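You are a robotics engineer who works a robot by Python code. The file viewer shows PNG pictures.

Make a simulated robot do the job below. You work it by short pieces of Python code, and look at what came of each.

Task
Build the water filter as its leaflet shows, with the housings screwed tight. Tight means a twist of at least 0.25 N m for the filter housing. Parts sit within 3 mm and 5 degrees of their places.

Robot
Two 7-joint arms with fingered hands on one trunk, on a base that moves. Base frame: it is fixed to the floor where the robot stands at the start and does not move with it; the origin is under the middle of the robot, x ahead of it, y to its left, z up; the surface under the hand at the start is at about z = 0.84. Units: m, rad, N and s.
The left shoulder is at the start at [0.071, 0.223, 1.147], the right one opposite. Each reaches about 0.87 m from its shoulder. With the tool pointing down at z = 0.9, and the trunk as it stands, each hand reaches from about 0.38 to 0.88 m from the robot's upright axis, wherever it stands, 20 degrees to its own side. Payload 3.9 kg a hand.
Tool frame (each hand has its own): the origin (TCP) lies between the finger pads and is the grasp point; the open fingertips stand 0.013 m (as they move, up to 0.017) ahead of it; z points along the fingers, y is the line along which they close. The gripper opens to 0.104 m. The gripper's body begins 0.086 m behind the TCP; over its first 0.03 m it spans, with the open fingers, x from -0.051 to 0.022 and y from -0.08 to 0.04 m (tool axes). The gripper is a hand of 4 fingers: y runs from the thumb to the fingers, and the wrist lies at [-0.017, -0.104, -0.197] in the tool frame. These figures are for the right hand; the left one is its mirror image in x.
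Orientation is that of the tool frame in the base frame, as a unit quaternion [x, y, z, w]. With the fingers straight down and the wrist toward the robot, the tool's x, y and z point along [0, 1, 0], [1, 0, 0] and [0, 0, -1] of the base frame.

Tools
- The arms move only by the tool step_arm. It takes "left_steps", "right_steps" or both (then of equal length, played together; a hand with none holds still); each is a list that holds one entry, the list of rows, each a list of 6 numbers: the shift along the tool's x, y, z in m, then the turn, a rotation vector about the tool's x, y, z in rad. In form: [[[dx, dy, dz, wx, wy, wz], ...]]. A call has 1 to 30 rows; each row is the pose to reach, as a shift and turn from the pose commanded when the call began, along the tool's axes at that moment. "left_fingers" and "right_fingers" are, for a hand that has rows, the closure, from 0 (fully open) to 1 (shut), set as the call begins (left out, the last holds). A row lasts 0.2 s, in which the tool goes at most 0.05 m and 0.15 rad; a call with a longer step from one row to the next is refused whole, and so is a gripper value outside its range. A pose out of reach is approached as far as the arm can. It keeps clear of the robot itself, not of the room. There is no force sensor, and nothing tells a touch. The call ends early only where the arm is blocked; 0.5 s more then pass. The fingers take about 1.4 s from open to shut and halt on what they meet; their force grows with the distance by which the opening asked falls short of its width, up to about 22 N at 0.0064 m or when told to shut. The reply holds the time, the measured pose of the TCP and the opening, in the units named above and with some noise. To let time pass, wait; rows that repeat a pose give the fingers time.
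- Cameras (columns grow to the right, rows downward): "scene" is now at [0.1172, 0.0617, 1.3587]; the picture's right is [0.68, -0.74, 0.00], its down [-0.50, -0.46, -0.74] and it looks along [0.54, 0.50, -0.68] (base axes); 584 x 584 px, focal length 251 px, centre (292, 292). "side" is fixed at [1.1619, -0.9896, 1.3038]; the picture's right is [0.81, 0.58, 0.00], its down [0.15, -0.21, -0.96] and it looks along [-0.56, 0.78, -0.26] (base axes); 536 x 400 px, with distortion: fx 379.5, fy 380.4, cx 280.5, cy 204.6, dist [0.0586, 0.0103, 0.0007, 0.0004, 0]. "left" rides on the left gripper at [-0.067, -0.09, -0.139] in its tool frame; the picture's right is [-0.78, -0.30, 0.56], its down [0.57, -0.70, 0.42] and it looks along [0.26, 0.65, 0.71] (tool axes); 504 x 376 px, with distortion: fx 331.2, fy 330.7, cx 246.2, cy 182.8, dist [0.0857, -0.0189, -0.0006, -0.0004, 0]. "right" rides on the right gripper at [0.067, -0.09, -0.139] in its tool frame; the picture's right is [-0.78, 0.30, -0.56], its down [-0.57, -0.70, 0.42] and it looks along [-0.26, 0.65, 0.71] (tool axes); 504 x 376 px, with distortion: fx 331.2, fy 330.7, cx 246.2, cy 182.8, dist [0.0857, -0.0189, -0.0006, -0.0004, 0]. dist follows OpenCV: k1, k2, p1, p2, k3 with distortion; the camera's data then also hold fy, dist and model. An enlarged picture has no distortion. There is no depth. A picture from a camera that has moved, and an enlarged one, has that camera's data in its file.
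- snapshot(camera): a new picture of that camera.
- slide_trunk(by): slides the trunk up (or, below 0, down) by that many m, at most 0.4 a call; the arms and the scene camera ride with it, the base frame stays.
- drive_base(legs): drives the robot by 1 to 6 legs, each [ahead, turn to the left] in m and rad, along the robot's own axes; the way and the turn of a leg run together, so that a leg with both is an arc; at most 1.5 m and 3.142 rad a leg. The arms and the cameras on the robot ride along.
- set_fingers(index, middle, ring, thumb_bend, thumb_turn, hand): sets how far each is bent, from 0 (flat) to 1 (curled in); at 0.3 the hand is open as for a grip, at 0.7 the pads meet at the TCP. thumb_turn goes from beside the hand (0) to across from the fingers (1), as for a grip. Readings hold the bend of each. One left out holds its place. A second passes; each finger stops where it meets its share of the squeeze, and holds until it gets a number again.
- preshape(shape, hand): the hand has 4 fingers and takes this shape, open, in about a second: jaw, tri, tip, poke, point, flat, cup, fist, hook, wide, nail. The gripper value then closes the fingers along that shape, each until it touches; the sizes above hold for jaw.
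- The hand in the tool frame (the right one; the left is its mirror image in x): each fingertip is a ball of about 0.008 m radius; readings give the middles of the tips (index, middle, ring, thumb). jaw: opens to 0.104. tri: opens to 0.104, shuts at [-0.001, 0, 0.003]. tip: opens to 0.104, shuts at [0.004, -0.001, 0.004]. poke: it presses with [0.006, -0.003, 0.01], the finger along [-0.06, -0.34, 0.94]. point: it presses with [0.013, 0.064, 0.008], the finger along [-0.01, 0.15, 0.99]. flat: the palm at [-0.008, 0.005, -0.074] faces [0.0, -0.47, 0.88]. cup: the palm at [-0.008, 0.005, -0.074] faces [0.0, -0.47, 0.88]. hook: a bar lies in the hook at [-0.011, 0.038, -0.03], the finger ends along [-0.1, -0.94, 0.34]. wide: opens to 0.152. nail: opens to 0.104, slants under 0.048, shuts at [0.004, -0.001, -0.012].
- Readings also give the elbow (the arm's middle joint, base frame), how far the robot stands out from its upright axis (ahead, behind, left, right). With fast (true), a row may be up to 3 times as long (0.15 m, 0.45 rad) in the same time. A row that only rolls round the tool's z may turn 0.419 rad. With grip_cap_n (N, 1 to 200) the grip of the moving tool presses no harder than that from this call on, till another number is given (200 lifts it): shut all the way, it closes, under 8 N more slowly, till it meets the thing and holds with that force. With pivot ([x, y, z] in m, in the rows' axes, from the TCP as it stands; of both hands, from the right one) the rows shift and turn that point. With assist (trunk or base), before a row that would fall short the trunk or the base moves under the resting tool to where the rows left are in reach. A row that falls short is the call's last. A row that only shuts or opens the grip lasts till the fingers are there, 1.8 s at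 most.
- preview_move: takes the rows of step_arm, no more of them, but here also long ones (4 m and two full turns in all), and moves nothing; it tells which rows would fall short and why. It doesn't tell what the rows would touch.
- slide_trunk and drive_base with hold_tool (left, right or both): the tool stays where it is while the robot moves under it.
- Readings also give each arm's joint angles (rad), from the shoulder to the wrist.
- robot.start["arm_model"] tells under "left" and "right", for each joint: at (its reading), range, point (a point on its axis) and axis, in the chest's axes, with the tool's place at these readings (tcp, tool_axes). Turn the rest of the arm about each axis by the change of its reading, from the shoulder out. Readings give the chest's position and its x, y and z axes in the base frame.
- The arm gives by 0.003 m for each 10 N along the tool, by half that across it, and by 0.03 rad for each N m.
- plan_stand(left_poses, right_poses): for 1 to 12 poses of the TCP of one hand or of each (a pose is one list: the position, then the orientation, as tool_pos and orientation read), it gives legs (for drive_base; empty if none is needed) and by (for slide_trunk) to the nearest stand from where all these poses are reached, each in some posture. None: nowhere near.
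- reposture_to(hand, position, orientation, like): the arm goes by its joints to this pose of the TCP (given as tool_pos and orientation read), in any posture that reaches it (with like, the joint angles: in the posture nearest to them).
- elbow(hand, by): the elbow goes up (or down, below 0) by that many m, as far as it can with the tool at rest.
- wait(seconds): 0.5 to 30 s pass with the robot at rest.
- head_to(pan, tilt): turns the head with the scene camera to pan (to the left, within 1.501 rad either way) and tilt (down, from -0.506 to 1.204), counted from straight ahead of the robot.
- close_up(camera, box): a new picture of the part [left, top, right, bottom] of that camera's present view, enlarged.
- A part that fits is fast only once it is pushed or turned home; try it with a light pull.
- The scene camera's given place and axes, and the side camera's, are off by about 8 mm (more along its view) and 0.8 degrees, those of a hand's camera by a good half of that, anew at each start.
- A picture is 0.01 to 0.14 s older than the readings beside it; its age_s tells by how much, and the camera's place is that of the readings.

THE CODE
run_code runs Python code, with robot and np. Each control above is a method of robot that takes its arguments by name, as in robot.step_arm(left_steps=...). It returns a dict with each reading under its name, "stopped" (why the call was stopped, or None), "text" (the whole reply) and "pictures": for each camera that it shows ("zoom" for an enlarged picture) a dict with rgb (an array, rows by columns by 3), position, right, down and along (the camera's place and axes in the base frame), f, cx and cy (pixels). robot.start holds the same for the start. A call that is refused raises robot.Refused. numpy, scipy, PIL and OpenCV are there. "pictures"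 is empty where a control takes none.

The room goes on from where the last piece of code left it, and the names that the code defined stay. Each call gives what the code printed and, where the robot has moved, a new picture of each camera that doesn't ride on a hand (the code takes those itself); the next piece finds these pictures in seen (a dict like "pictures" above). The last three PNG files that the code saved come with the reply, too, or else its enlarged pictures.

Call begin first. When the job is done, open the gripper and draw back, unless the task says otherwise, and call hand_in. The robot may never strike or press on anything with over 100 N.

Request:
begin()

```text
The code runs in /workdir/runs/start0.
time: 0.0
left_tool_pos: [0.4214, 0.446, 1.0712]
left_orientation: [0.707, 0.708, 0.0, 0.0]
left_finger_gap: 0.1037
left_shape: jaw
left_bend: [0.3, 0.3, 0.3, 0.3, 0.98]
left_fingertips: [[-0.0126, 0.0589, 0.0027], [0.0115, 0.0603, 0.0041], [0.0351, 0.0591, 0.0006], [-0.0001, -0.06, 0.0015]]
left_joint angles: [0.065, 0.894, 0.682, 2.3, 1.119, -1.915, 0.251]
left_elbow: [0.1085, 0.4612, 0.9839]
right_tool_pos: [0.5707, 0.0539, 1.1597]
right_orientation: [0.707, 0.707, 0.0, 0.0]
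right_finger_gap: 0.1037
right_shape: jaw
right_bend: [0.3, 0.3, 0.3, 0.3, 0.98]
right_fingertips: [[0.0119, 0.0587, 0.003], [-0.0113, 0.0599, 0.0043], [-0.0355, 0.0589, 0.0002], [-0.0001, -0.0597, 0.0007]]
right_joint angles: [1.791, 0.689, -1.061, 1.398, -1.888, 1.614, -2.091]
right_elbow: [0.3559, -0.2754, 1.2676]
trunk travel left (down, up): [-0.6, 0.34]
robot x, y, heading: [-0.0004, 0.0022, 0.0]
stands out: [0.648, 0.243, 0.533, 0.347]
chest position: [0.0006, 0.0007, 1.1471]
chest axes: [[1.0, 0.0, -0.0002], [0.0, 1.0, -0.0001], [0.0002, 0.0001, 1.0]]
head pan, tilt: [0.744, 0.744]
at 0 s; pictures: scene, side
```

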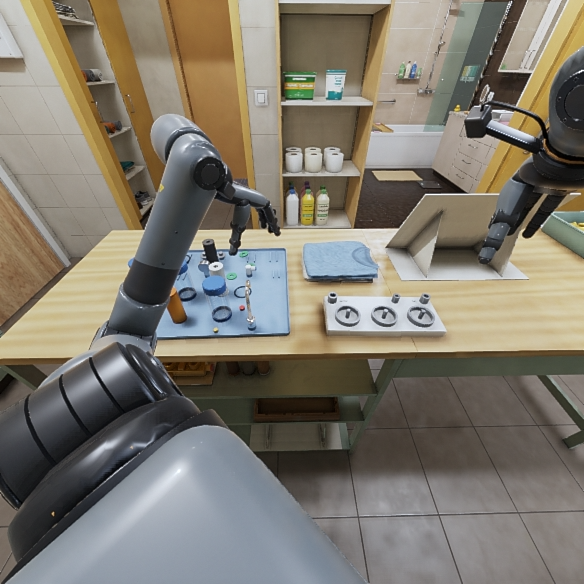

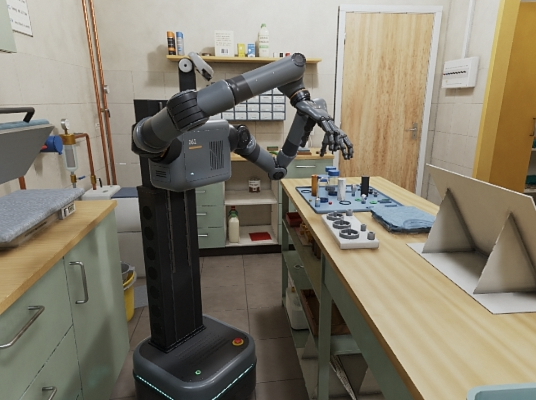

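```python
from PIL import Image
import cv2
print(robot.start.keys())
print(robot.start['arm_model'])
def save(p,name):
    Image.fromarray(np.asarray(p['rgb']).astype(np.uint8)).save(name)
r=robot.close_up(camera='scene',box=[150,220,300,370]); save(r['pictures']['zoom'],'a.png')
print({k:v for k,v in r['pictures']['zoom'].items() if k!='rgb'}, r['pictures']['zoom']['rgb'].shape)
r=robot.close_up(camera='scene',box=[310,230,460,380]); save(r['pictures']['zoom'],'b.png')
r=robot.close_up(camera='side',box=[280,155,420,260]); save(r['pictures']['zoom'],'c.png')
```

```text
dict_keys(['stopped', 'text', 'time', 'left_tool_pos', 'left_orientation', 'left_finger_gap', 'left_shape', 'left_bend', 'left_fingertips', 'left_joint angles', 'left_elbow', 'right_tool_pos', 'right_orientation', 'right_finger_gap', 'right_shape', 'right_bend', 'right_fingertips', 'right_joint angles', 'right_elbow', 'trunk travel left (down, up)', 'robot x, y, heading', 'stands out', 'chest position', 'chest axes', 'head pan, tilt', 'pictures', 'arm_model'])
{'left': {'at': [0.06405, 0.89308, 0.68173, 2.29947, 1.11823, -1.91375, 0.25168], 'range': [[-1.15192, 2.96706], [-0.40143, 2.56563], [-2.56563, 2.56563], [0.03491, 2.51327], [-2.86234, 2.86234], [-2.00713, 2.00713], [-3.00197, 3.00197]], 'point': [[0.0698, 0.1534, 0.0001], [0.0711, 0.2229, 0.0002], [0.0757, 0.2904, -0.0541], [0.1089, 0.4594, -0.1646], [0.1824, 0.4586, -0.0787], [0.3165, 0.4639, 0.12], [0.3496, 0.4639, 0.0761]], 'axis': [[0.0, -0.9553, -0.2957], [0.9979, -0.0189, 0.0613], [-0.0531, -0.7786, 0.6252], [0.6567, -0.4989, -0.5655], [-0.5258, 0.2346, -0.8176], [-0.199, -0.9685, -0.1499], [-0.6019, 0.0001, 0.7986]], 'slides': [False, False, False, False, False, False, False], 'tcp': [0.4209, 0.4471, -0.0765], 'tool_axes': [[0.0002, 1.0,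 0.0], [1.0, -0.0002, 0.0001], [0.0001, 0.0, -1.0]]}, 'right': {'at': [1.79106, 0.68993, -1.06151, 1.39749, -1.88792, 1.61426, -2.09056], 'range': [[-1.15192, 2.96706], [-0.40143, 2.56563], [-2.56563, 2.56563], [0.03491, 2.51327], [-2.86234, 2.86234], [-2.00713, 2.00713], [-3.00197, 3.00197]], 'point': [[0.0698, -0.1537, 0.0001], [0.0899, -0.2158, 0.024], [0.1681, -0.2422, 0.0505], [0.3573, -0.2758, 0.1208], [0.423, -0.1949, 0.1647], [0.466, 0.0367, 0.2099], [0.4991, 0.0367, 0.166]], 'axis': [[0.0, -0.9554, 0.2954], [0.2187, -0.2882, -0.9323], [0.9025, -0.3035, 0.3055], [-0.3718, -0.1911, 0.9085], [0.3697, 0.8672, 0.3337], [-0.6931, 0.4965, -0.5225], [0.6021, 0.0004, -0.7984]], 'slides': [False, False, False, False, False, False, False], 'tcp': [0.5705, 0.0535, 0.0134], 'tool_axes': [[-0.0003, 1.0, 0.0002], [1.0, 0.0003, 0.0004], [0.0004, 0.0002, -1.0]]}}
{'position': array([0.1172, 0.0617, 1.3587]), 'right': array([ 0.6767, -0.7363,  0.    ]), 'down': array([-0.4987, -0.4583, -0.7357]), 'along': array([ 0.5417,  0.4978, -0.6773]), 'f': 977.7, 'cx': 552.9, 'cy': 280.3, 'age_s': 0.099} (584, 584, 3)
at 0 s; pictures: a.png, b.png, c.png
```

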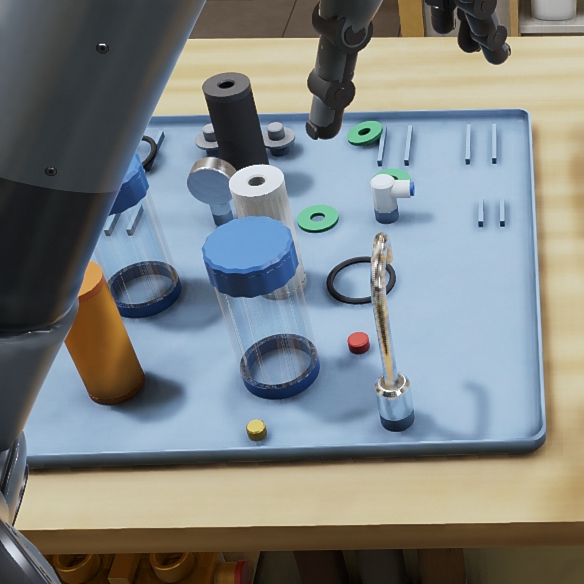

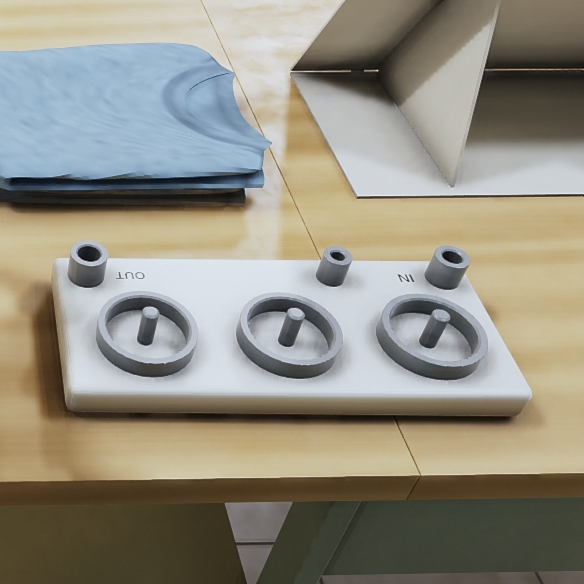

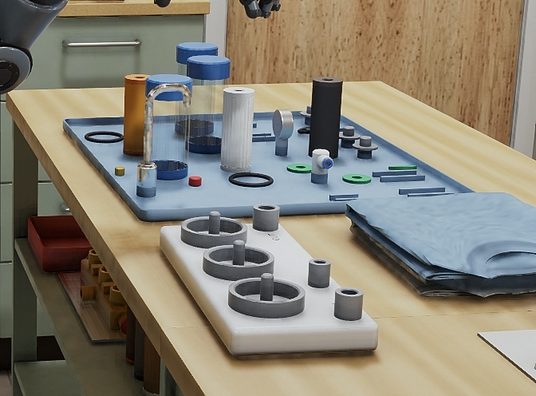

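```python
r=robot.snapshot(camera='left'); save(r['pictures']['left'],'a.png')
print({k:v for k,v in r['pictures']['left'].items() if k!='rgb'})
r=robot.snapshot(camera='right'); save(r['pictures']['right'],'b.png')
print({k:v for k,v in r['pictures']['right'].items() if k!='rgb'})
print({k:v for k,v in robot.start['pictures']['side'].items() if k!='rgb'})
r=robot.head_to(pan=-0.1,tilt=0.5); save(r['pictures']['scene'],'c.png'); print(r['text'])
```

```text
{'position': array([0.3315, 0.3812, 1.2087]), 'right': array([-0.2981, -0.7753, -0.5568]), 'down': array([-0.7006,  0.5739, -0.424 ]), 'along': array([ 0.6482,  0.2637, -0.7143]), 'f': 331.2, 'cx': 246.2, 'cy': 182.8, 'fy': 330.7, 'dist': array([ 0.0857, -0.0189, -0.0006, -0.0004,  0.    ]), 'model': 'radial', 'age_s': 0.11}
{'position': array([0.4807, 0.1215, 1.2986]), 'right': array([ 0.2948, -0.7761,  0.5575]), 'down': array([-0.7018, -0.5718, -0.4249]), 'along': array([ 0.6485, -0.266 , -0.7133]), 'f': 331.2, 'cx': 246.2, 'cy': 182.8, 'fy': 330.7, 'dist': array([ 0.0857, -0.0189, -0.0006, -0.0004,  0.    ]), 'model': 'radial', 'age_s': 0.104}
{'position': array([ 1.1619, -0.9896,  1.3038]), 'right': array([0.8124, 0.5831, 0.    ]), 'down': array([ 0.1538, -0.2144, -0.9646]), 'along': array([-0.5624,  0.7836, -0.2638]), 'f': 379.5, 'cx': 280.5, 'cy': 204.6, 'fy': 380.4, 'dist': array([0.0586, 0.0103, 0.0007, 0.0004, 0.    ]), 'model': 'radial', 'age_s': 0.104}
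Traceback (most recent call last):
  File "code2", line 7, in <module>
    r=robot.head_to(pan=-0.1,tilt=0.5); save(r['pictures']['scene'],'c.png'); print(r['text'])
                                             ~~~~~~~~~~~~~^^^^^^^^^
KeyError: 'scene'
at 2 s; pictures: scene, side, a.png, b.png
```

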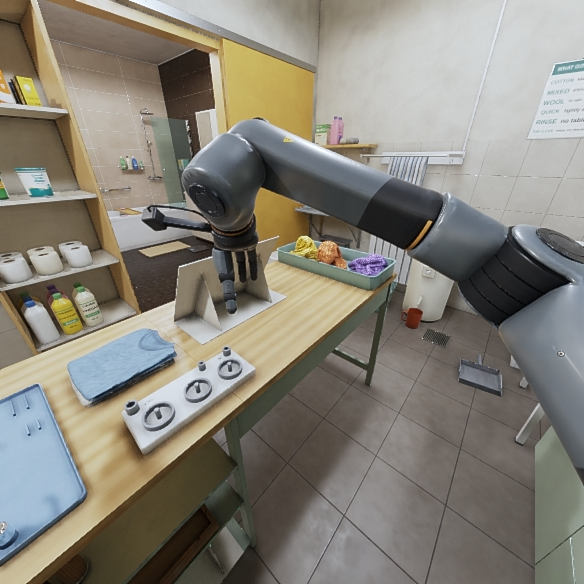

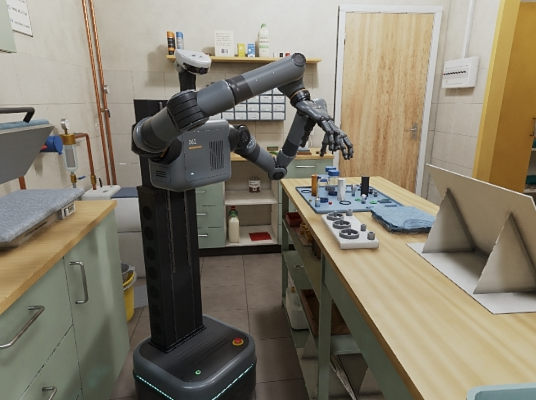

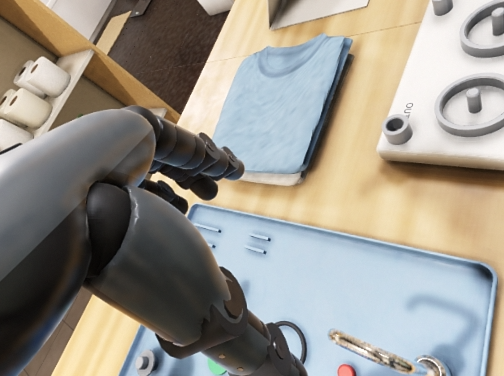

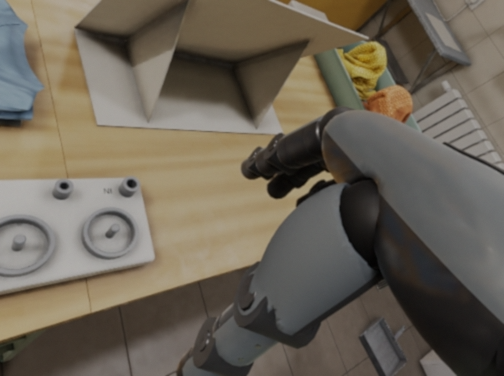

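```python
from scipy.spatial.transform import Rotation as Rot
np.set_printoptions(precision=4,suppress=True,linewidth=150)
def ray(p,u,v):
    fy=p.get('fy',p['f'])
    if 'dist' in p and p['dist'] is not None:
        K=np.array([[p['f'],0,p['cx']],[0,fy,p['cy']],[0,0,1.]])
        x,y=cv2.undistortPoints(np.array([[[u,v]]],float),K,np.array(p['dist'],float))[0,0]
    else:
        x=(u-p['cx'])/p['f']; y=(v-p['cy'])/fy
    d=x*np.array(p['right'])+y*np.array(p['down'])+np.array(p['along'])
    return np.array(p['position']),d/np.linalg.norm(d)
def onz(p,u,v,z):
    o,d=ray(p,u,v); return o+d*(z-o[2])/d[2]
def proj(p,X):
    X=np.atleast_2d(X)-np.array(p['position'])
    c=np.stack([X@p['right'],X@p['down'],X@p['along']],1)
    x=c[:,0]/c[:,2]; y=c[:,1]/c[:,2]
    if 'dist' in p and p['dist'] is not None:
        k1,k2,p1,p2,k3=p['dist']; r2=x*x+y*y; g=1+k1*r2+k2*r2**2+k3*r2**3
        x,y=x*g+2*p1*x*y+p2*(r2+2*x*x), y*g+p1*(r2+2*y*y)+2*p2*x*y
    return np.stack([x*p['f']+p['cx'],y*p.get('fy',p['f'])+p['cy']],1)
def tri(*obs):
    A=np.zeros((3,3));b=np.zeros(3);rs=[]
    for p,u,v in obs:
        o,d=ray(p,u,v);M=np.eye(3)-np.outer(d,d);A+=M;b+=M@o;rs.append((o,M))
    X=np.linalg.solve(A,b)
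    return X,[float(np.linalg.norm(M@(X-o))) for o,M in rs]
S0=robot.start['pictures']['scene']; D0=robot.start['pictures']['side']
for n,(u,v) in dict(fe1=(20,359),fe2=(560,350),be1=(112,231),be2=(540,229),st1=(401,280),st2=(529,279),st3=(386,248),hd1=(327,335),hd2=(446,335),tr1=(290,335),tr2=(286,249)).items():
    print(n,onz(S0,u,v,0.84))
print(tri((S0,401,280),(D0,407,244)))
print(tri((S0,386,248),(D0,423,253)))
print(tri((S0,425,194),(D0,427,164)))
print(seen['scene'].keys())
```

```text
fe1 [-0.0754  0.7582  0.84  ]
fe2 [ 0.8205 -0.1795  0.84  ]
be1 [0.3021 1.2445 0.84  ]
be2 [ 1.5228 -0.0588  0.84  ]
st1 [0.8113 0.2233 0.84  ]
st2 [ 1.096 -0.079  0.84 ]
st3 [0.9518 0.3478 0.84  ]
hd1 [0.4727 0.2662 0.84  ]
hd2 [0.6798 0.0409 0.84  ]
tr1 [0.4084 0.3362 0.84  ]
tr2 [0.692  0.6204 0.84  ]
(array([0.8087, 0.2228, 0.8424]), [0.00042154854690536236, 0.0004215485469052275])
(array([0.8653, 0.3036, 0.8413]), [0.04957902645333022, 0.04957902645332991])
(array([0.8376, 0.2509, 1.1055]), [0.003458070372008574, 0.0034580703720086697])
dict_keys(['position', 'right', 'down', 'along', 'f', 'cx', 'cy', 'age_s', 'rgb'])
at 2 s; pictures: none, as the robot has not moved
```

```python
TH=0.763
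Av=np.array([np.cos(TH),np.sin(TH),0]); Lv=np.array([-np.sin(TH),np.cos(TH),0]); Zv=np.array([0,0,1.])
RT=np.stack([Av,Lv,Zv],1)   # table axes in base frame
def T(p): return RT.T@np.asarray(p,float)
def B(p): return RT@np.asarray(p,float)
def snap(c,name=None):
    p=robot.snapshot(camera=c)['pictures'][c]
    if name: save(p,name)
    return p
def zoom(c,box,name=None):
    p=robot.close_up(camera=c,box=[int(round(b)) for b in box])['pictures']['zoom']
    if name: save(p,name)
    return p
r=robot.head_to(pan=1.5,tilt=0.7); p1=snap('scene','a.png')
r=robot.head_to(pan=-1.5,tilt=0.9); p2=snap('scene','b.png')
r=robot.head_to(pan=0.76,tilt=0.75)
print(r['text'])
```

```text
time: 9.1
left_tool_pos: [0.4214, 0.446, 1.0712]
left_orientation: [0.707, 0.708, 0.0, 0.0]
left_finger_gap: 0.1037
left_shape: jaw
left_bend: [0.3, 0.3, 0.3, 0.3, 0.98]
left_fingertips: [[-0.0126, 0.0589, 0.0027], [0.0115, 0.0603, 0.0041], [0.0351, 0.0591, 0.0006], [-0.0001, -0.06, 0.0015]]
left_joint angles: [0.065, 0.894, 0.682, 2.299, 1.119, -1.915, 0.251]
left_elbow: [0.1085, 0.4612, 0.9839]
right_tool_pos: [0.5707, 0.0539, 1.1597]
right_orientation: [0.707, 0.707, 0.0, 0.0]
right_finger_gap: 0.1037
right_shape: jaw
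right_bend: [0.3, 0.3, 0.3, 0.3, 0.98]
right_fingertips: [[0.0119, 0.0587, 0.003], [-0.0113, 0.0599, 0.0043], [-0.0355, 0.0589, 0.0002], [-0.0001, -0.0597, 0.0007]]
right_joint angles: [1.791, 0.689, -1.061, 1.398, -1.888, 1.614, -2.091]
right_elbow: [0.3559, -0.2754, 1.2676]
trunk travel left (down, up): [-0.6, 0.34]
robot x, y, heading: [-0.0004, 0.0022, 0.0]
stands out: [0.648, 0.243, 0.533, 0.347]
chest position: [0.0006, 0.0007, 1.1471]
chest axes: [[1.0, 0.0, -0.0002], [0.0, 1.0, -0.0001], [0.0002, 0.0001, 1.0]]
head pan, tilt: [0.757, 0.75]
at 9 s; pictures: scene, side, a.png, b.png
```

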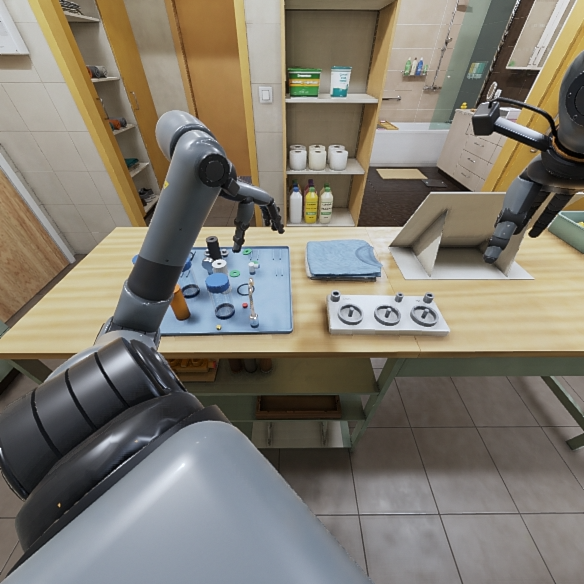

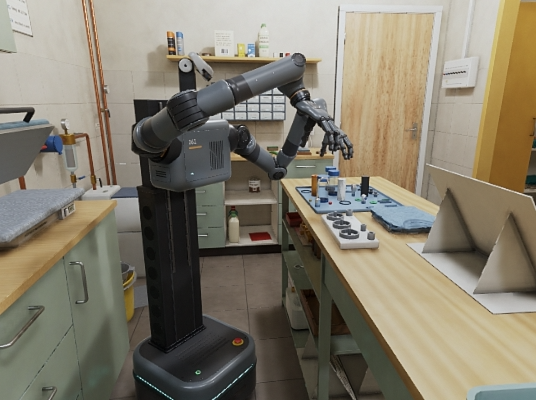

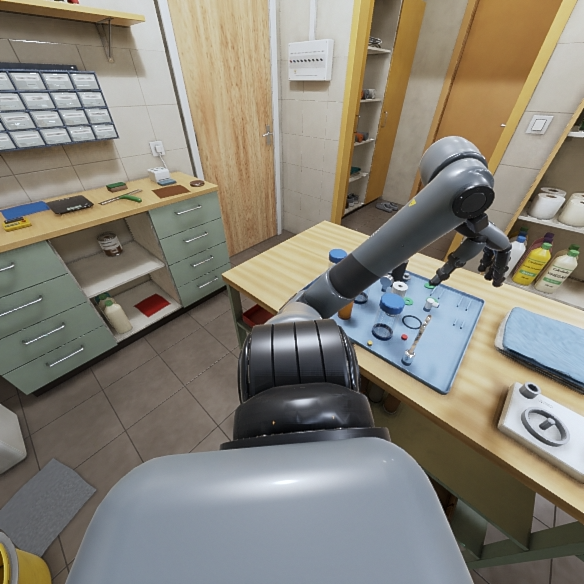

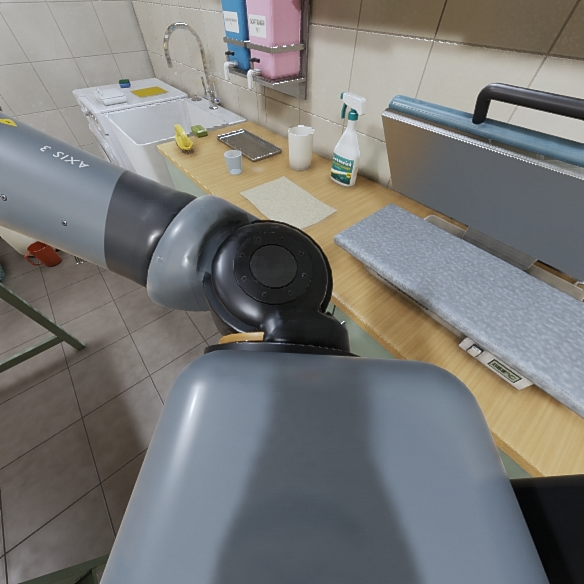

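```python
for uv in [(160,147),(400,360),(540,475)]:
    print(T(onz(p2,*uv,0.9)))
for uv in [(115,203),(0,297)]: print(T(onz(D0,*uv,0.9)))
print(tri((p2,540,475),(D0,60,245)))
for uv in [(135,350),(210,315),(255,345),(200,385)]: print(onz(D0,*uv,0.25))
```

```text
[-0.3097 -1.3181  0.9   ]
[-0.2933 -0.1172  0.9   ]
[-0.3017  0.1148  0.9   ]
[-0.2982  0.0626  0.9   ]
[-0.3227 -0.6986  0.9   ]
(array([-0.5525, -0.2004,  0.6458]), [0.06287938436203475, 0.06287938436203463])
[-0.2032 -0.1758  0.25  ]
[-0.1377  0.2055  0.25  ]
[0.2044 0.1491 0.25  ]
[ 0.1869 -0.1599  0.25  ]
at 9 s; pictures: none, as the robot has not moved
```

```python
from scipy.optimize import least_squares
AM=robot.start['arm_model']
ST={'r':r}
def upd(r):
    ST['r']=r
    if r.get('stopped'): print('STOPPED:',r['stopped'])
    return r
def chest(r=None):
    r=r or ST['r']; return np.array(r['chest position']),np.array(r['chest axes']).T
def fk_c(hand,q):
    m=AM[hand]; R=np.eye(3); t=np.zeros(3); pts=[]
    for i in range(7):
        ax=np.array(m['axis'][i]); ax=ax/np.linalg.norm(ax); p=np.array(m['point'][i])
        pts.append(R@p+t)
        Ri=Rot.from_rotvec(ax*(q[i]-m['at'][i])).as_matrix()
        t=t+R@(p-Ri@p); R=R@Ri
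    return R@np.array(m['tcp'])+t, R@np.array(m['tool_axes']).T, np.array(pts)
def fk(hand,q,ch=None):
    c,C=ch or chest(); p,R,pts=fk_c(hand,q); return c+C@p, C@R, c+pts@C.T
def meas(hand,r=None):
    r=r or ST['r']; return np.array(r[hand+'_tool_pos']),Rot.from_quat(r[hand+'_orientation']).as_matrix()
def joints(hand): return np.array(ST['r'][hand+'_joint angles'])
for h in ['left','right']:
    print(fk(h,joints(h))[:2],meas(h))
    print(np.round(fk_c(h,np.zeros(7))[2],3), fk_c(h,np.zeros(7))[:2])
print(r['left_orientation'],r['left_tool_pos'])
CAM={}
for h in ['left','right']:
    p=snap(h); tp,tR=meas(h)
    CAM[h]=(tR.T@(p['position']-tp), tR.T@np.stack([p['right'],p['down'],p['along']],1)); print(CAM[h])
def chest_at(a,l,hd,z=1.147):
    return B([a,l,z]),Rot.from_euler('z',TH+hd).as_matrix()
rng=np.random.default_rng(0)
def search_view(hand,ch,campos,target,n=30):
    lo,hi=np.array(AM[hand]['range']).T; out=[]
    sg=1 if hand=='left' else -1
    dcam=np.array([0.3*sg,-0.12,1]); dcam/=np.linalg.norm(dcam)
    for k in range(n):
        def f(q):
            p,R,pts=fk(hand,q,ch); c=p+R@CAM[hand][0]; d=R@CAM[hand][1]@dcam
            w=B(target)-c; w/=np.linalg.norm(w)
            return np.r_[(c-B(campos))*3,(d-w),0.03*(q-(lo+hi)/2)/(hi-lo)*2]
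        s=least_squares(f,rng.uniform(lo+.3,hi-.3),bounds=(lo+.15,hi-.15))
        p,R,pts=fk(hand,s.x,ch); out.append((s.cost,s.x,T(p),T(p+R@CAM[hand][0]),T(pts[3])))
    out.sort(key=lambda x:x[0]); return out
for hand,ch in [('left',chest_at(0.14,-0.5,-np.pi/2,1.4)),('left',chest_at(0.14,-0.5,-0.763,1.4)),('right',chest_at(0.14,-0.4,0,1.4)),('right',chest_at(0.14,-0.14,0,1.4))]:
    o=search_view(hand,ch,[1.08,-0.6,1.33],[0.85,-0.6,0.97],8)
    print(hand); 
    for x in o[:2]: print(x)
```

```text
(array([0.4214, 0.4479, 1.0708]), array([[ 0.001 ,  1.    , -0.0006],
       [ 1.    , -0.001 ,  0.0007],
       [ 0.0007, -0.0006, -1.    ]])) (array([0.4214, 0.446 , 1.0712]), array([[-0.0014,  1.    ,  0.    ],
       [ 1.    ,  0.0014,  0.    ],
       [ 0.    ,  0.    , -1.    ]]))
[[ 0.07   0.153  0.   ]
 [ 0.07   0.223  0.   ]
 [ 0.07   0.223 -0.087]
 [ 0.1    0.223 -0.289]
 [ 0.07   0.223 -0.398]
 [ 0.07   0.284 -0.63 ]
 [ 0.07   0.285 -0.685]] (array([ 0.0351,  0.2678, -0.8496]), array([[ 0.    ,  0.7987, -0.6018],
       [ 1.    ,  0.0001,  0.0002],
       [ 0.0002, -0.6018, -0.7987]]))
(array([0.5707, 0.0548, 1.1603]), array([[-0.0022,  1.    ,  0.0003],
       [ 1.    ,  0.0022,  0.0001],
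       [ 0.0001,  0.0003, -1.    ]])) (array([0.5707, 0.0539, 1.1597]), array([[ 0.,  1.,  0.],
       [ 1.,  0.,  0.],
       [ 0.,  0., -1.]]))
[[ 0.07  -0.154  0.   ]
 [ 0.07  -0.223  0.   ]
 [ 0.07  -0.223 -0.087]
 [ 0.1   -0.223 -0.289]
 [ 0.07  -0.223 -0.398]
 [ 0.07  -0.285 -0.63 ]
 [ 0.07  -0.285 -0.685]] (array([ 0.0351, -0.2681, -0.8498]), array([[-0.0001,  0.7988, -0.6016],
       [ 1.    ,  0.    , -0.0001],
       [-0.0001, -0.6016, -0.7988]]))
[0.707, 0.708, 0.0, 0.0] [0.4214, 0.446, 1.0712]
(array([-0.0647, -0.09  , -0.1375]), array([[-0.775 ,  0.5749,  0.2628],
       [-0.2993, -0.6998,  0.6486],
       [ 0.5568,  0.424 ,  0.7143]]))
(array([ 0.0676, -0.0901, -0.1389]), array([[-0.7761, -0.5718, -0.266 ],
       [ 0.2948, -0.7018,  0.6485],
       [-0.5575,  0.4249,  0.7132]]))
left
(np.float64(0.008315173931887566), array([ 0.2355,  1.8648, -2.0509,  0.499 ,  0.2163,  1.8571, -1.3922]), array([ 0.9163, -0.6319,  1.2129]), array([ 1.0433, -0.5977,  1.3307]), array([ 0.6479, -0.5677,  1.4568]))
(np.float64(0.008315174528753378), array([ 0.2328,  1.8649, -2.0479,  0.499 ,  0.216 ,  1.8571, -1.3922]), array([ 0.9163, -0.6319,  1.2129]), array([ 1.0433, -0.5977,  1.3307]), array([ 0.6479, -0.5677,  1.4568]))
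left
(np.float64(0.016075215577830704), array([ 1.5002,  0.9437, -1.7203,  0.4302,  2.2946, -1.8571,  2.1608]), array([ 0.9001, -0.6095,  1.2125]), array([ 1.0276, -0.5864,  1.3325]), array([ 0.6382, -0.4686,  1.4417]))
(np.float64(0.0165660156122088), array([ 1.6008,  0.7005,  2.4156,  0.5101,  1.036 ,  1.8571, -1.5499]), array([ 0.9019, -0.611 ,  1.2105]), array([ 1.0276, -0.5878,  1.3324]), array([ 0.6317, -0.4914,  1.4451]))
right
(np.float64(0.0830401743173202), array([ 1.5205,  0.3725, -1.1671,  0.3668,  1.5591, -1.781 ,  2.1248]), array([ 0.8514, -0.5689,  1.1902]), array([ 0.9475, -0.6027,  1.3371]), array([ 0.5209, -0.6123,  1.4141]))
(np.float64(0.08316059248421485), array([ 1.5864,  0.1763,  1.8403,  0.3661,  1.5845,  1.7788, -1.5492]), array([ 0.8515, -0.5686,  1.1901]), array([ 0.9475, -0.6026,  1.3371]), array([ 0.521 , -0.6113,  1.4148]))
right
(np.float64(0.11897633576065042), array([ 1.4407,  0.6467, -1.3473,  0.3666,  1.5559, -1.6685,  2.1182]), array([ 0.8504, -0.5291,  1.1778]), array([ 0.9261, -0.5577,  1.3372]), array([ 0.5104, -0.4346,  1.4094]))
(np.float64(0.11902004462808997), array([ 1.4791,  0.4423,  1.7145,  0.3664,  1.5761,  1.6652, -1.5475]), array([ 0.8505, -0.529 ,  1.1777]), array([ 0.9261, -0.5576,  1.3372]), array([ 0.5107, -0.4337,  1.4101]))
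at 9 s; pictures: none, as the robot has not moved
```

```python
r=upd(robot.slide_trunk(by=0.25))
r=upd(robot.drive_base(legs=[[0.16,0],[0,-0.807],[0.38,0]]))
r=upd(robot.head_to(pan=1.2,tilt=0.7))
print(r['text'])
```

```text
time: 20.2
left_tool_pos: [1.0332, -0.2738, 1.3202]
left_orientation: [0.929, 0.369, 0.001, 0.0]
left_finger_gap: 0.1037
left_shape: jaw
left_bend: [0.3, 0.3, 0.3, 0.3, 0.98]
left_fingertips: [[-0.0126, 0.0589, 0.0027], [0.0115, 0.0603, 0.0041], [0.0351, 0.0591, 0.0006], [-0.0001, -0.06, 0.0015]]
left_joint angles: [0.066, 0.892, 0.681, 2.3, 1.117, -1.916, 0.253]
left_elbow: [0.8254, -0.0383, 1.2319]
right_tool_pos: [0.8498, -0.6512, 1.4099]
right_orientation: [0.929, 0.369, 0.0, 0.0]
right_finger_gap: 0.1036
right_shape: jaw
right_bend: [0.3, 0.3, 0.3, 0.3, 0.98]
right_fingertips: [[0.0119, 0.0587, 0.003], [-0.0113, 0.0599, 0.0043], [-0.0351, 0.0601, 0.0], [-0.0001, -0.0597, 0.0007]]
right_joint angles: [1.791, 0.689, -1.059, 1.396, -1.89, 1.616, -2.091]
right_elbow: [0.4628, -0.722, 1.5165]
trunk travel left (down, up): [-0.85, 0.09]
robot x, y, heading: [0.4181, -0.2769, -0.81]
stands out: [0.649, 0.238, 0.533, 0.347]
chest position: [0.4174, -0.2738, 1.3977]
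chest axes: [[0.6859, -0.7277, -0.0004], [0.7277, 0.6859, -0.0001], [0.0004, -0.0002, 1.0]]
head pan, tilt: [1.199, 0.698]
at 20 s; pictures: scene, side
```

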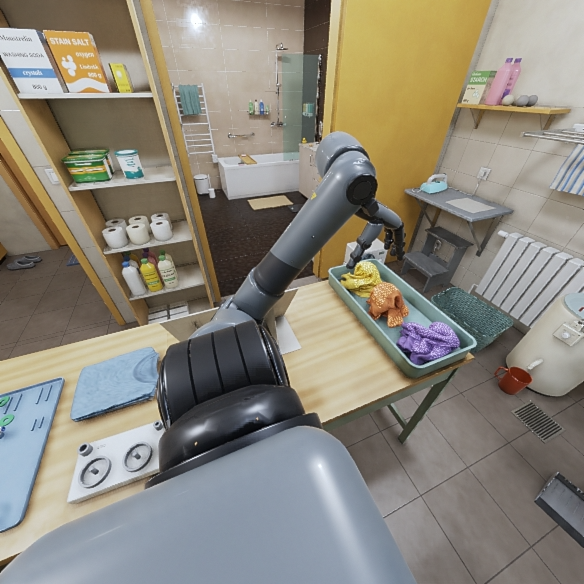

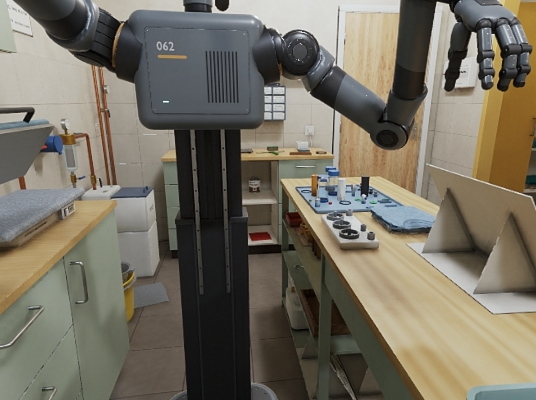

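```python
r=upd(robot.slide_trunk(by=0.05))
o=search_view('left',chest(),[1.08,-0.6,1.38],[0.85,-0.6,0.97],16)
q0=joints('left'); print(q0)
for x in o[:16]:
    path=[fk('left',q0+(x[1]-q0)*s) for s in np.linspace(0,1,11)]
    print(round(x[0],4),x[1],x[2],x[3],'minz tcp',min(p[0][2] for p in path).round(3),'elb',min(p[2][3][2] for p in path).round(3))
```

```text
[ 0.066  0.89   0.681  2.3    1.115 -1.916  0.251]
0.0133 [-0.1135  1.7581 -0.6192  0.4027  2.4616 -1.8571  2.1504] [ 0.9137 -0.6303  1.253 ] [ 1.0316 -0.598   1.3804] minz tcp 1.14 elb 1.282
0.0134 [ 0.3242  1.759  -2.4156  0.3551  0.5037  1.8571 -1.4461] [ 0.9123 -0.6289  1.2537] [ 1.0309 -0.5966  1.3805] minz tcp 0.99 elb 1.282
0.0134 [ 0.3242  1.759  -2.4156  0.3551  0.5037  1.8571 -1.446 ] [ 0.9124 -0.6289  1.2537] [ 1.0309 -0.5966  1.3805] minz tcp 0.99 elb 1.282
0.016 [ 1.0947  1.5484  2.4156  0.6636  1.1298  1.8571 -1.5806] [ 0.9127 -0.6356  1.2544] [ 1.0261 -0.6022  1.3856] minz tcp 1.254 elb 1.282
0.016 [ 1.0947  1.5484  2.4156  0.6636  1.1298  1.8571 -1.5805] [ 0.9127 -0.6356  1.2544] [ 1.0261 -0.6022  1.3856] minz tcp 1.254 elb 1.282
0.016 [ 1.0946  1.5484  2.4156  0.6636  1.1298  1.8571 -1.5806] [ 0.9127 -0.6356  1.2544] [ 1.0261 -0.6022  1.3856] minz tcp 1.254 elb 1.282
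0.016 [ 1.0946  1.5484  2.4156  0.6636  1.1298  1.8571 -1.5806] [ 0.9127 -0.6356  1.2544] [ 1.0261 -0.6022  1.3856] minz tcp 1.254 elb 1.282
0.0196 [ 2.8171  2.0669  1.7862  0.2628  0.1105  1.8057 -1.4506] [ 0.9013 -0.6228  1.2579] [ 1.0188 -0.5928  1.3863] minz tcp 1.253 elb 1.282
0.0196 [ 0.536   1.6489 -2.4156  0.1849 -2.7123 -1.8571  1.7068] [ 0.9108 -0.6126  1.2433] [ 1.0279 -0.5865  1.3728] minz tcp 1.189 elb 1.282
0.0239 [ 1.0073  1.443   2.4156  0.4006 -1.7875 -1.8571  1.9333] [ 0.9131 -0.6392  1.2452] [ 1.0172 -0.6029  1.3832] minz tcp 1.239 elb 1.282
0.0239 [ 1.0073  1.443   2.4156  0.4006 -1.7875 -1.8571  1.9332] [ 0.9131 -0.6392  1.2452] [ 1.0172 -0.6029  1.3832] minz tcp 1.239 elb 1.282
0.0356 [-0.1282  1.551   0.273   0.5536  1.6274 -1.8571 -2.852 ] [ 0.9422 -0.6693  1.2316] [ 0.9941 -0.5957  1.3835] minz tcp 1.207 elb 1.282
0.037 [-1.0019  2.1203 -0.7795  0.713  -2.7123 -1.6396  1.8056] [ 0.8913 -0.6193  1.2723] [ 1.0019 -0.5742  1.4023] minz tcp 1.249 elb 1.282
0.0391 [-0.1138  1.483   2.4156  0.1849  2.3557  1.8571 -2.145 ] [ 0.9258 -0.5871  1.2233] [ 1.0265 -0.6046  1.3673] minz tcp 1.223 elb 1.282
0.0498 [ 2.7758  2.3739 -2.4156  0.7719  1.41   -1.8571 -2.852 ] [ 0.9316 -0.664   1.2432] [ 0.9806 -0.583   1.3923] minz tcp 1.243 elb 1.282
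0.1144 [-1.0019  2.1715 -0.628   0.677  -2.7123 -1.4375 -2.852 ] [ 0.9409 -0.6559  1.2735] [ 0.94   -0.5538  1.4176] minz tcp 1.225 elb 1.282
at 21 s; pictures: scene, side
```

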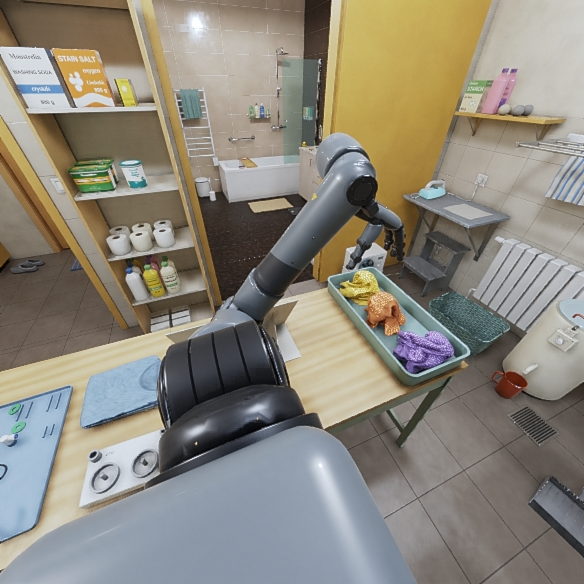

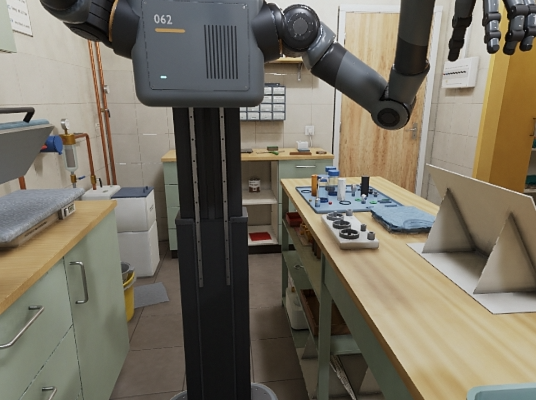

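```python
CMD={}
def sync(h=None):
    for k in ([h] if h else ['left','right']): CMD[k]=meas(k)
def repost(h,p,R,like=None):
    kw=dict(hand=h,position=[float(x) for x in p],orientation=[float(x) for x in Rot.from_matrix(R).as_quat()])
    if like is not None: kw['like']=[float(x) for x in like]
    r=upd(robot.reposture_to(**kw)); CMD[h]=(np.array(p),np.array(R)); return r
q=o[0][1]; p,R,_=fk('left',q)
r=repost('left',p,R,q)
print(r['text'])
pl=snap('left','a.png')
```

```text
time: 25.1
left_tool_pos: [1.0955, 0.1749, 1.2547]
left_orientation: [-0.521, 0.788, -0.328, -0.024]
left_finger_gap: 0.1037
left_shape: jaw
left_bend: [0.3, 0.3, 0.3, 0.3, 0.98]
left_fingertips: [[-0.0126, 0.0589, 0.0027], [0.0115, 0.0603, 0.0041], [0.0351, 0.0591, 0.0006], [-0.0001, -0.06, 0.0015]]
left_joint angles: [-0.089, 1.73, -0.541, 0.368, 2.356, -1.881, 2.154]
left_elbow: [0.8496, 0.014, 1.4787]
right_tool_pos: [0.8495, -0.6519, 1.4607]
right_orientation: [0.929, 0.369, 0.0, 0.0]
right_finger_gap: 0.1036
right_shape: jaw
right_bend: [0.3, 0.3, 0.3, 0.3, 0.98]
right_fingertips: [[0.0119, 0.0587, 0.003], [-0.0113, 0.0599, 0.0043], [-0.0351, 0.0601, 0.0], [-0.0001, -0.0597, 0.0007]]
right_joint angles: [1.787, 0.689, -1.059, 1.401, -1.892, 1.614, -2.089]
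right_elbow: [0.4626, -0.7213, 1.5691]
trunk travel left (down, up): [-0.9, 0.04]
robot x, y, heading: [0.4181, -0.2769, -0.81]
stands out: [0.648, 0.238, 0.951, 0.347]
chest position: [0.4184, -0.2741, 1.4482]
chest axes: [[0.6859, -0.7277, 0.0], [0.7277, 0.6859, -0.0002], [0.0002, 0.0001, 1.0]]
head pan, tilt: [1.199, 0.698]
at 25 s; pictures: scene, side, a.png
```

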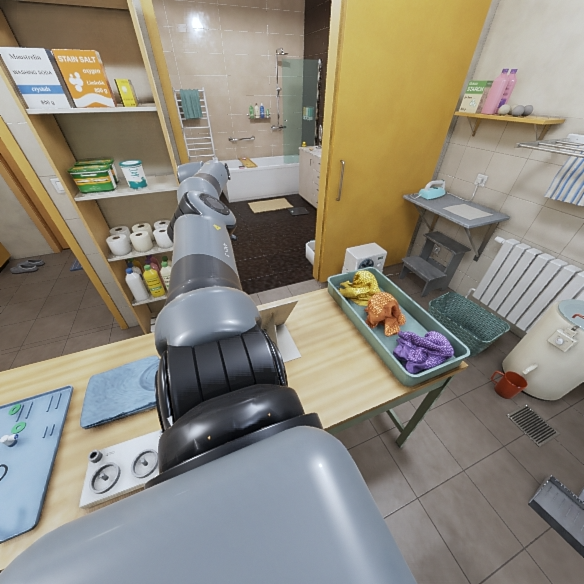

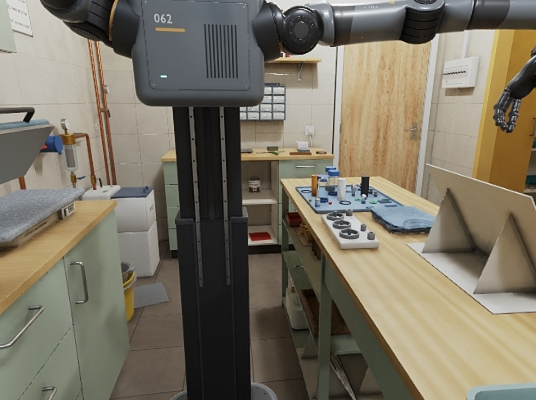

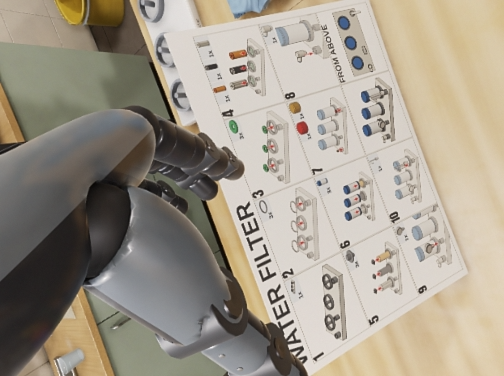

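```python
Z=[]
for x0 in range(160,470,70):
    for y0 in range(0,376,54):
        x1=min(x0+84,504); y1=min(y0+63,376)
        Z.append(zoom('left',[x1-84,y1-63,x1,y1]))
print(len(Z),Z[0]['rgb'].shape)
br=onz(pl,369,0,0.842); bl=onz(pl,468,273,0.842); print(T(br),T(bl))
ex=(br-bl); W=np.linalg.norm(ex); ex/=W
# top right corner: on the ray, perpendicular to the bottom edge
o_,d_=ray(pl,165,32); s=((br-o_)@ex)/(d_@ex); tr=o_+s*d_; print(T(tr),s)
def mosaic(Z,org,ex,ey,w,h,res):
    U,V=np.meshgrid(np.arange(int(w/res))*res,np.arange(int(h/res))*res)
    X=org+U.reshape(-1,1)*ex+V.reshape(-1,1)*ey
    out=np.zeros(U.shape+(3,),np.uint8); best=np.full(U.shape,-1.)
    for p in Z:
        uv=proj(p,X).astype(np.float32).reshape(U.shape+(2,)); H,Wd=p['rgb'].shape[:2]
        m=np.minimum(np.minimum(uv[...,0],Wd-1-uv[...,0]),np.minimum(uv[...,1],H-1-uv[...,1]))
        im=cv2.remap(np.asarray(p['rgb']).astype(np.uint8),uv[...,0],uv[...,1],cv2.INTER_CUBIC)
        k=(m>best)&(m>=0); out[k]=im[k]; best[k]=m[k]
    return out
ey=(br-tr); Hh=np.linalg.norm(ey); ey/=Hh; print(W,Hh)
M=mosaic(Z,bl-ey*Hh-0.01*ex-0.01*ey,ex,ey,W+0.02,Hh+0.02,0.0002)
Image.fromarray(M).save('leaflet.png'); print(M.shape)
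```

```text
35 (376, 504, 3)
[ 0.9241 -0.4191  0.842 ] [ 0.9203 -0.8338  0.842 ]
[ 0.7854 -0.4178  1.1137] 0.40546910301593914
0.41476053701792903 0.30511159681399247
(1625, 2173, 3)
at 25 s; pictures: none, as the robot has not moved
```

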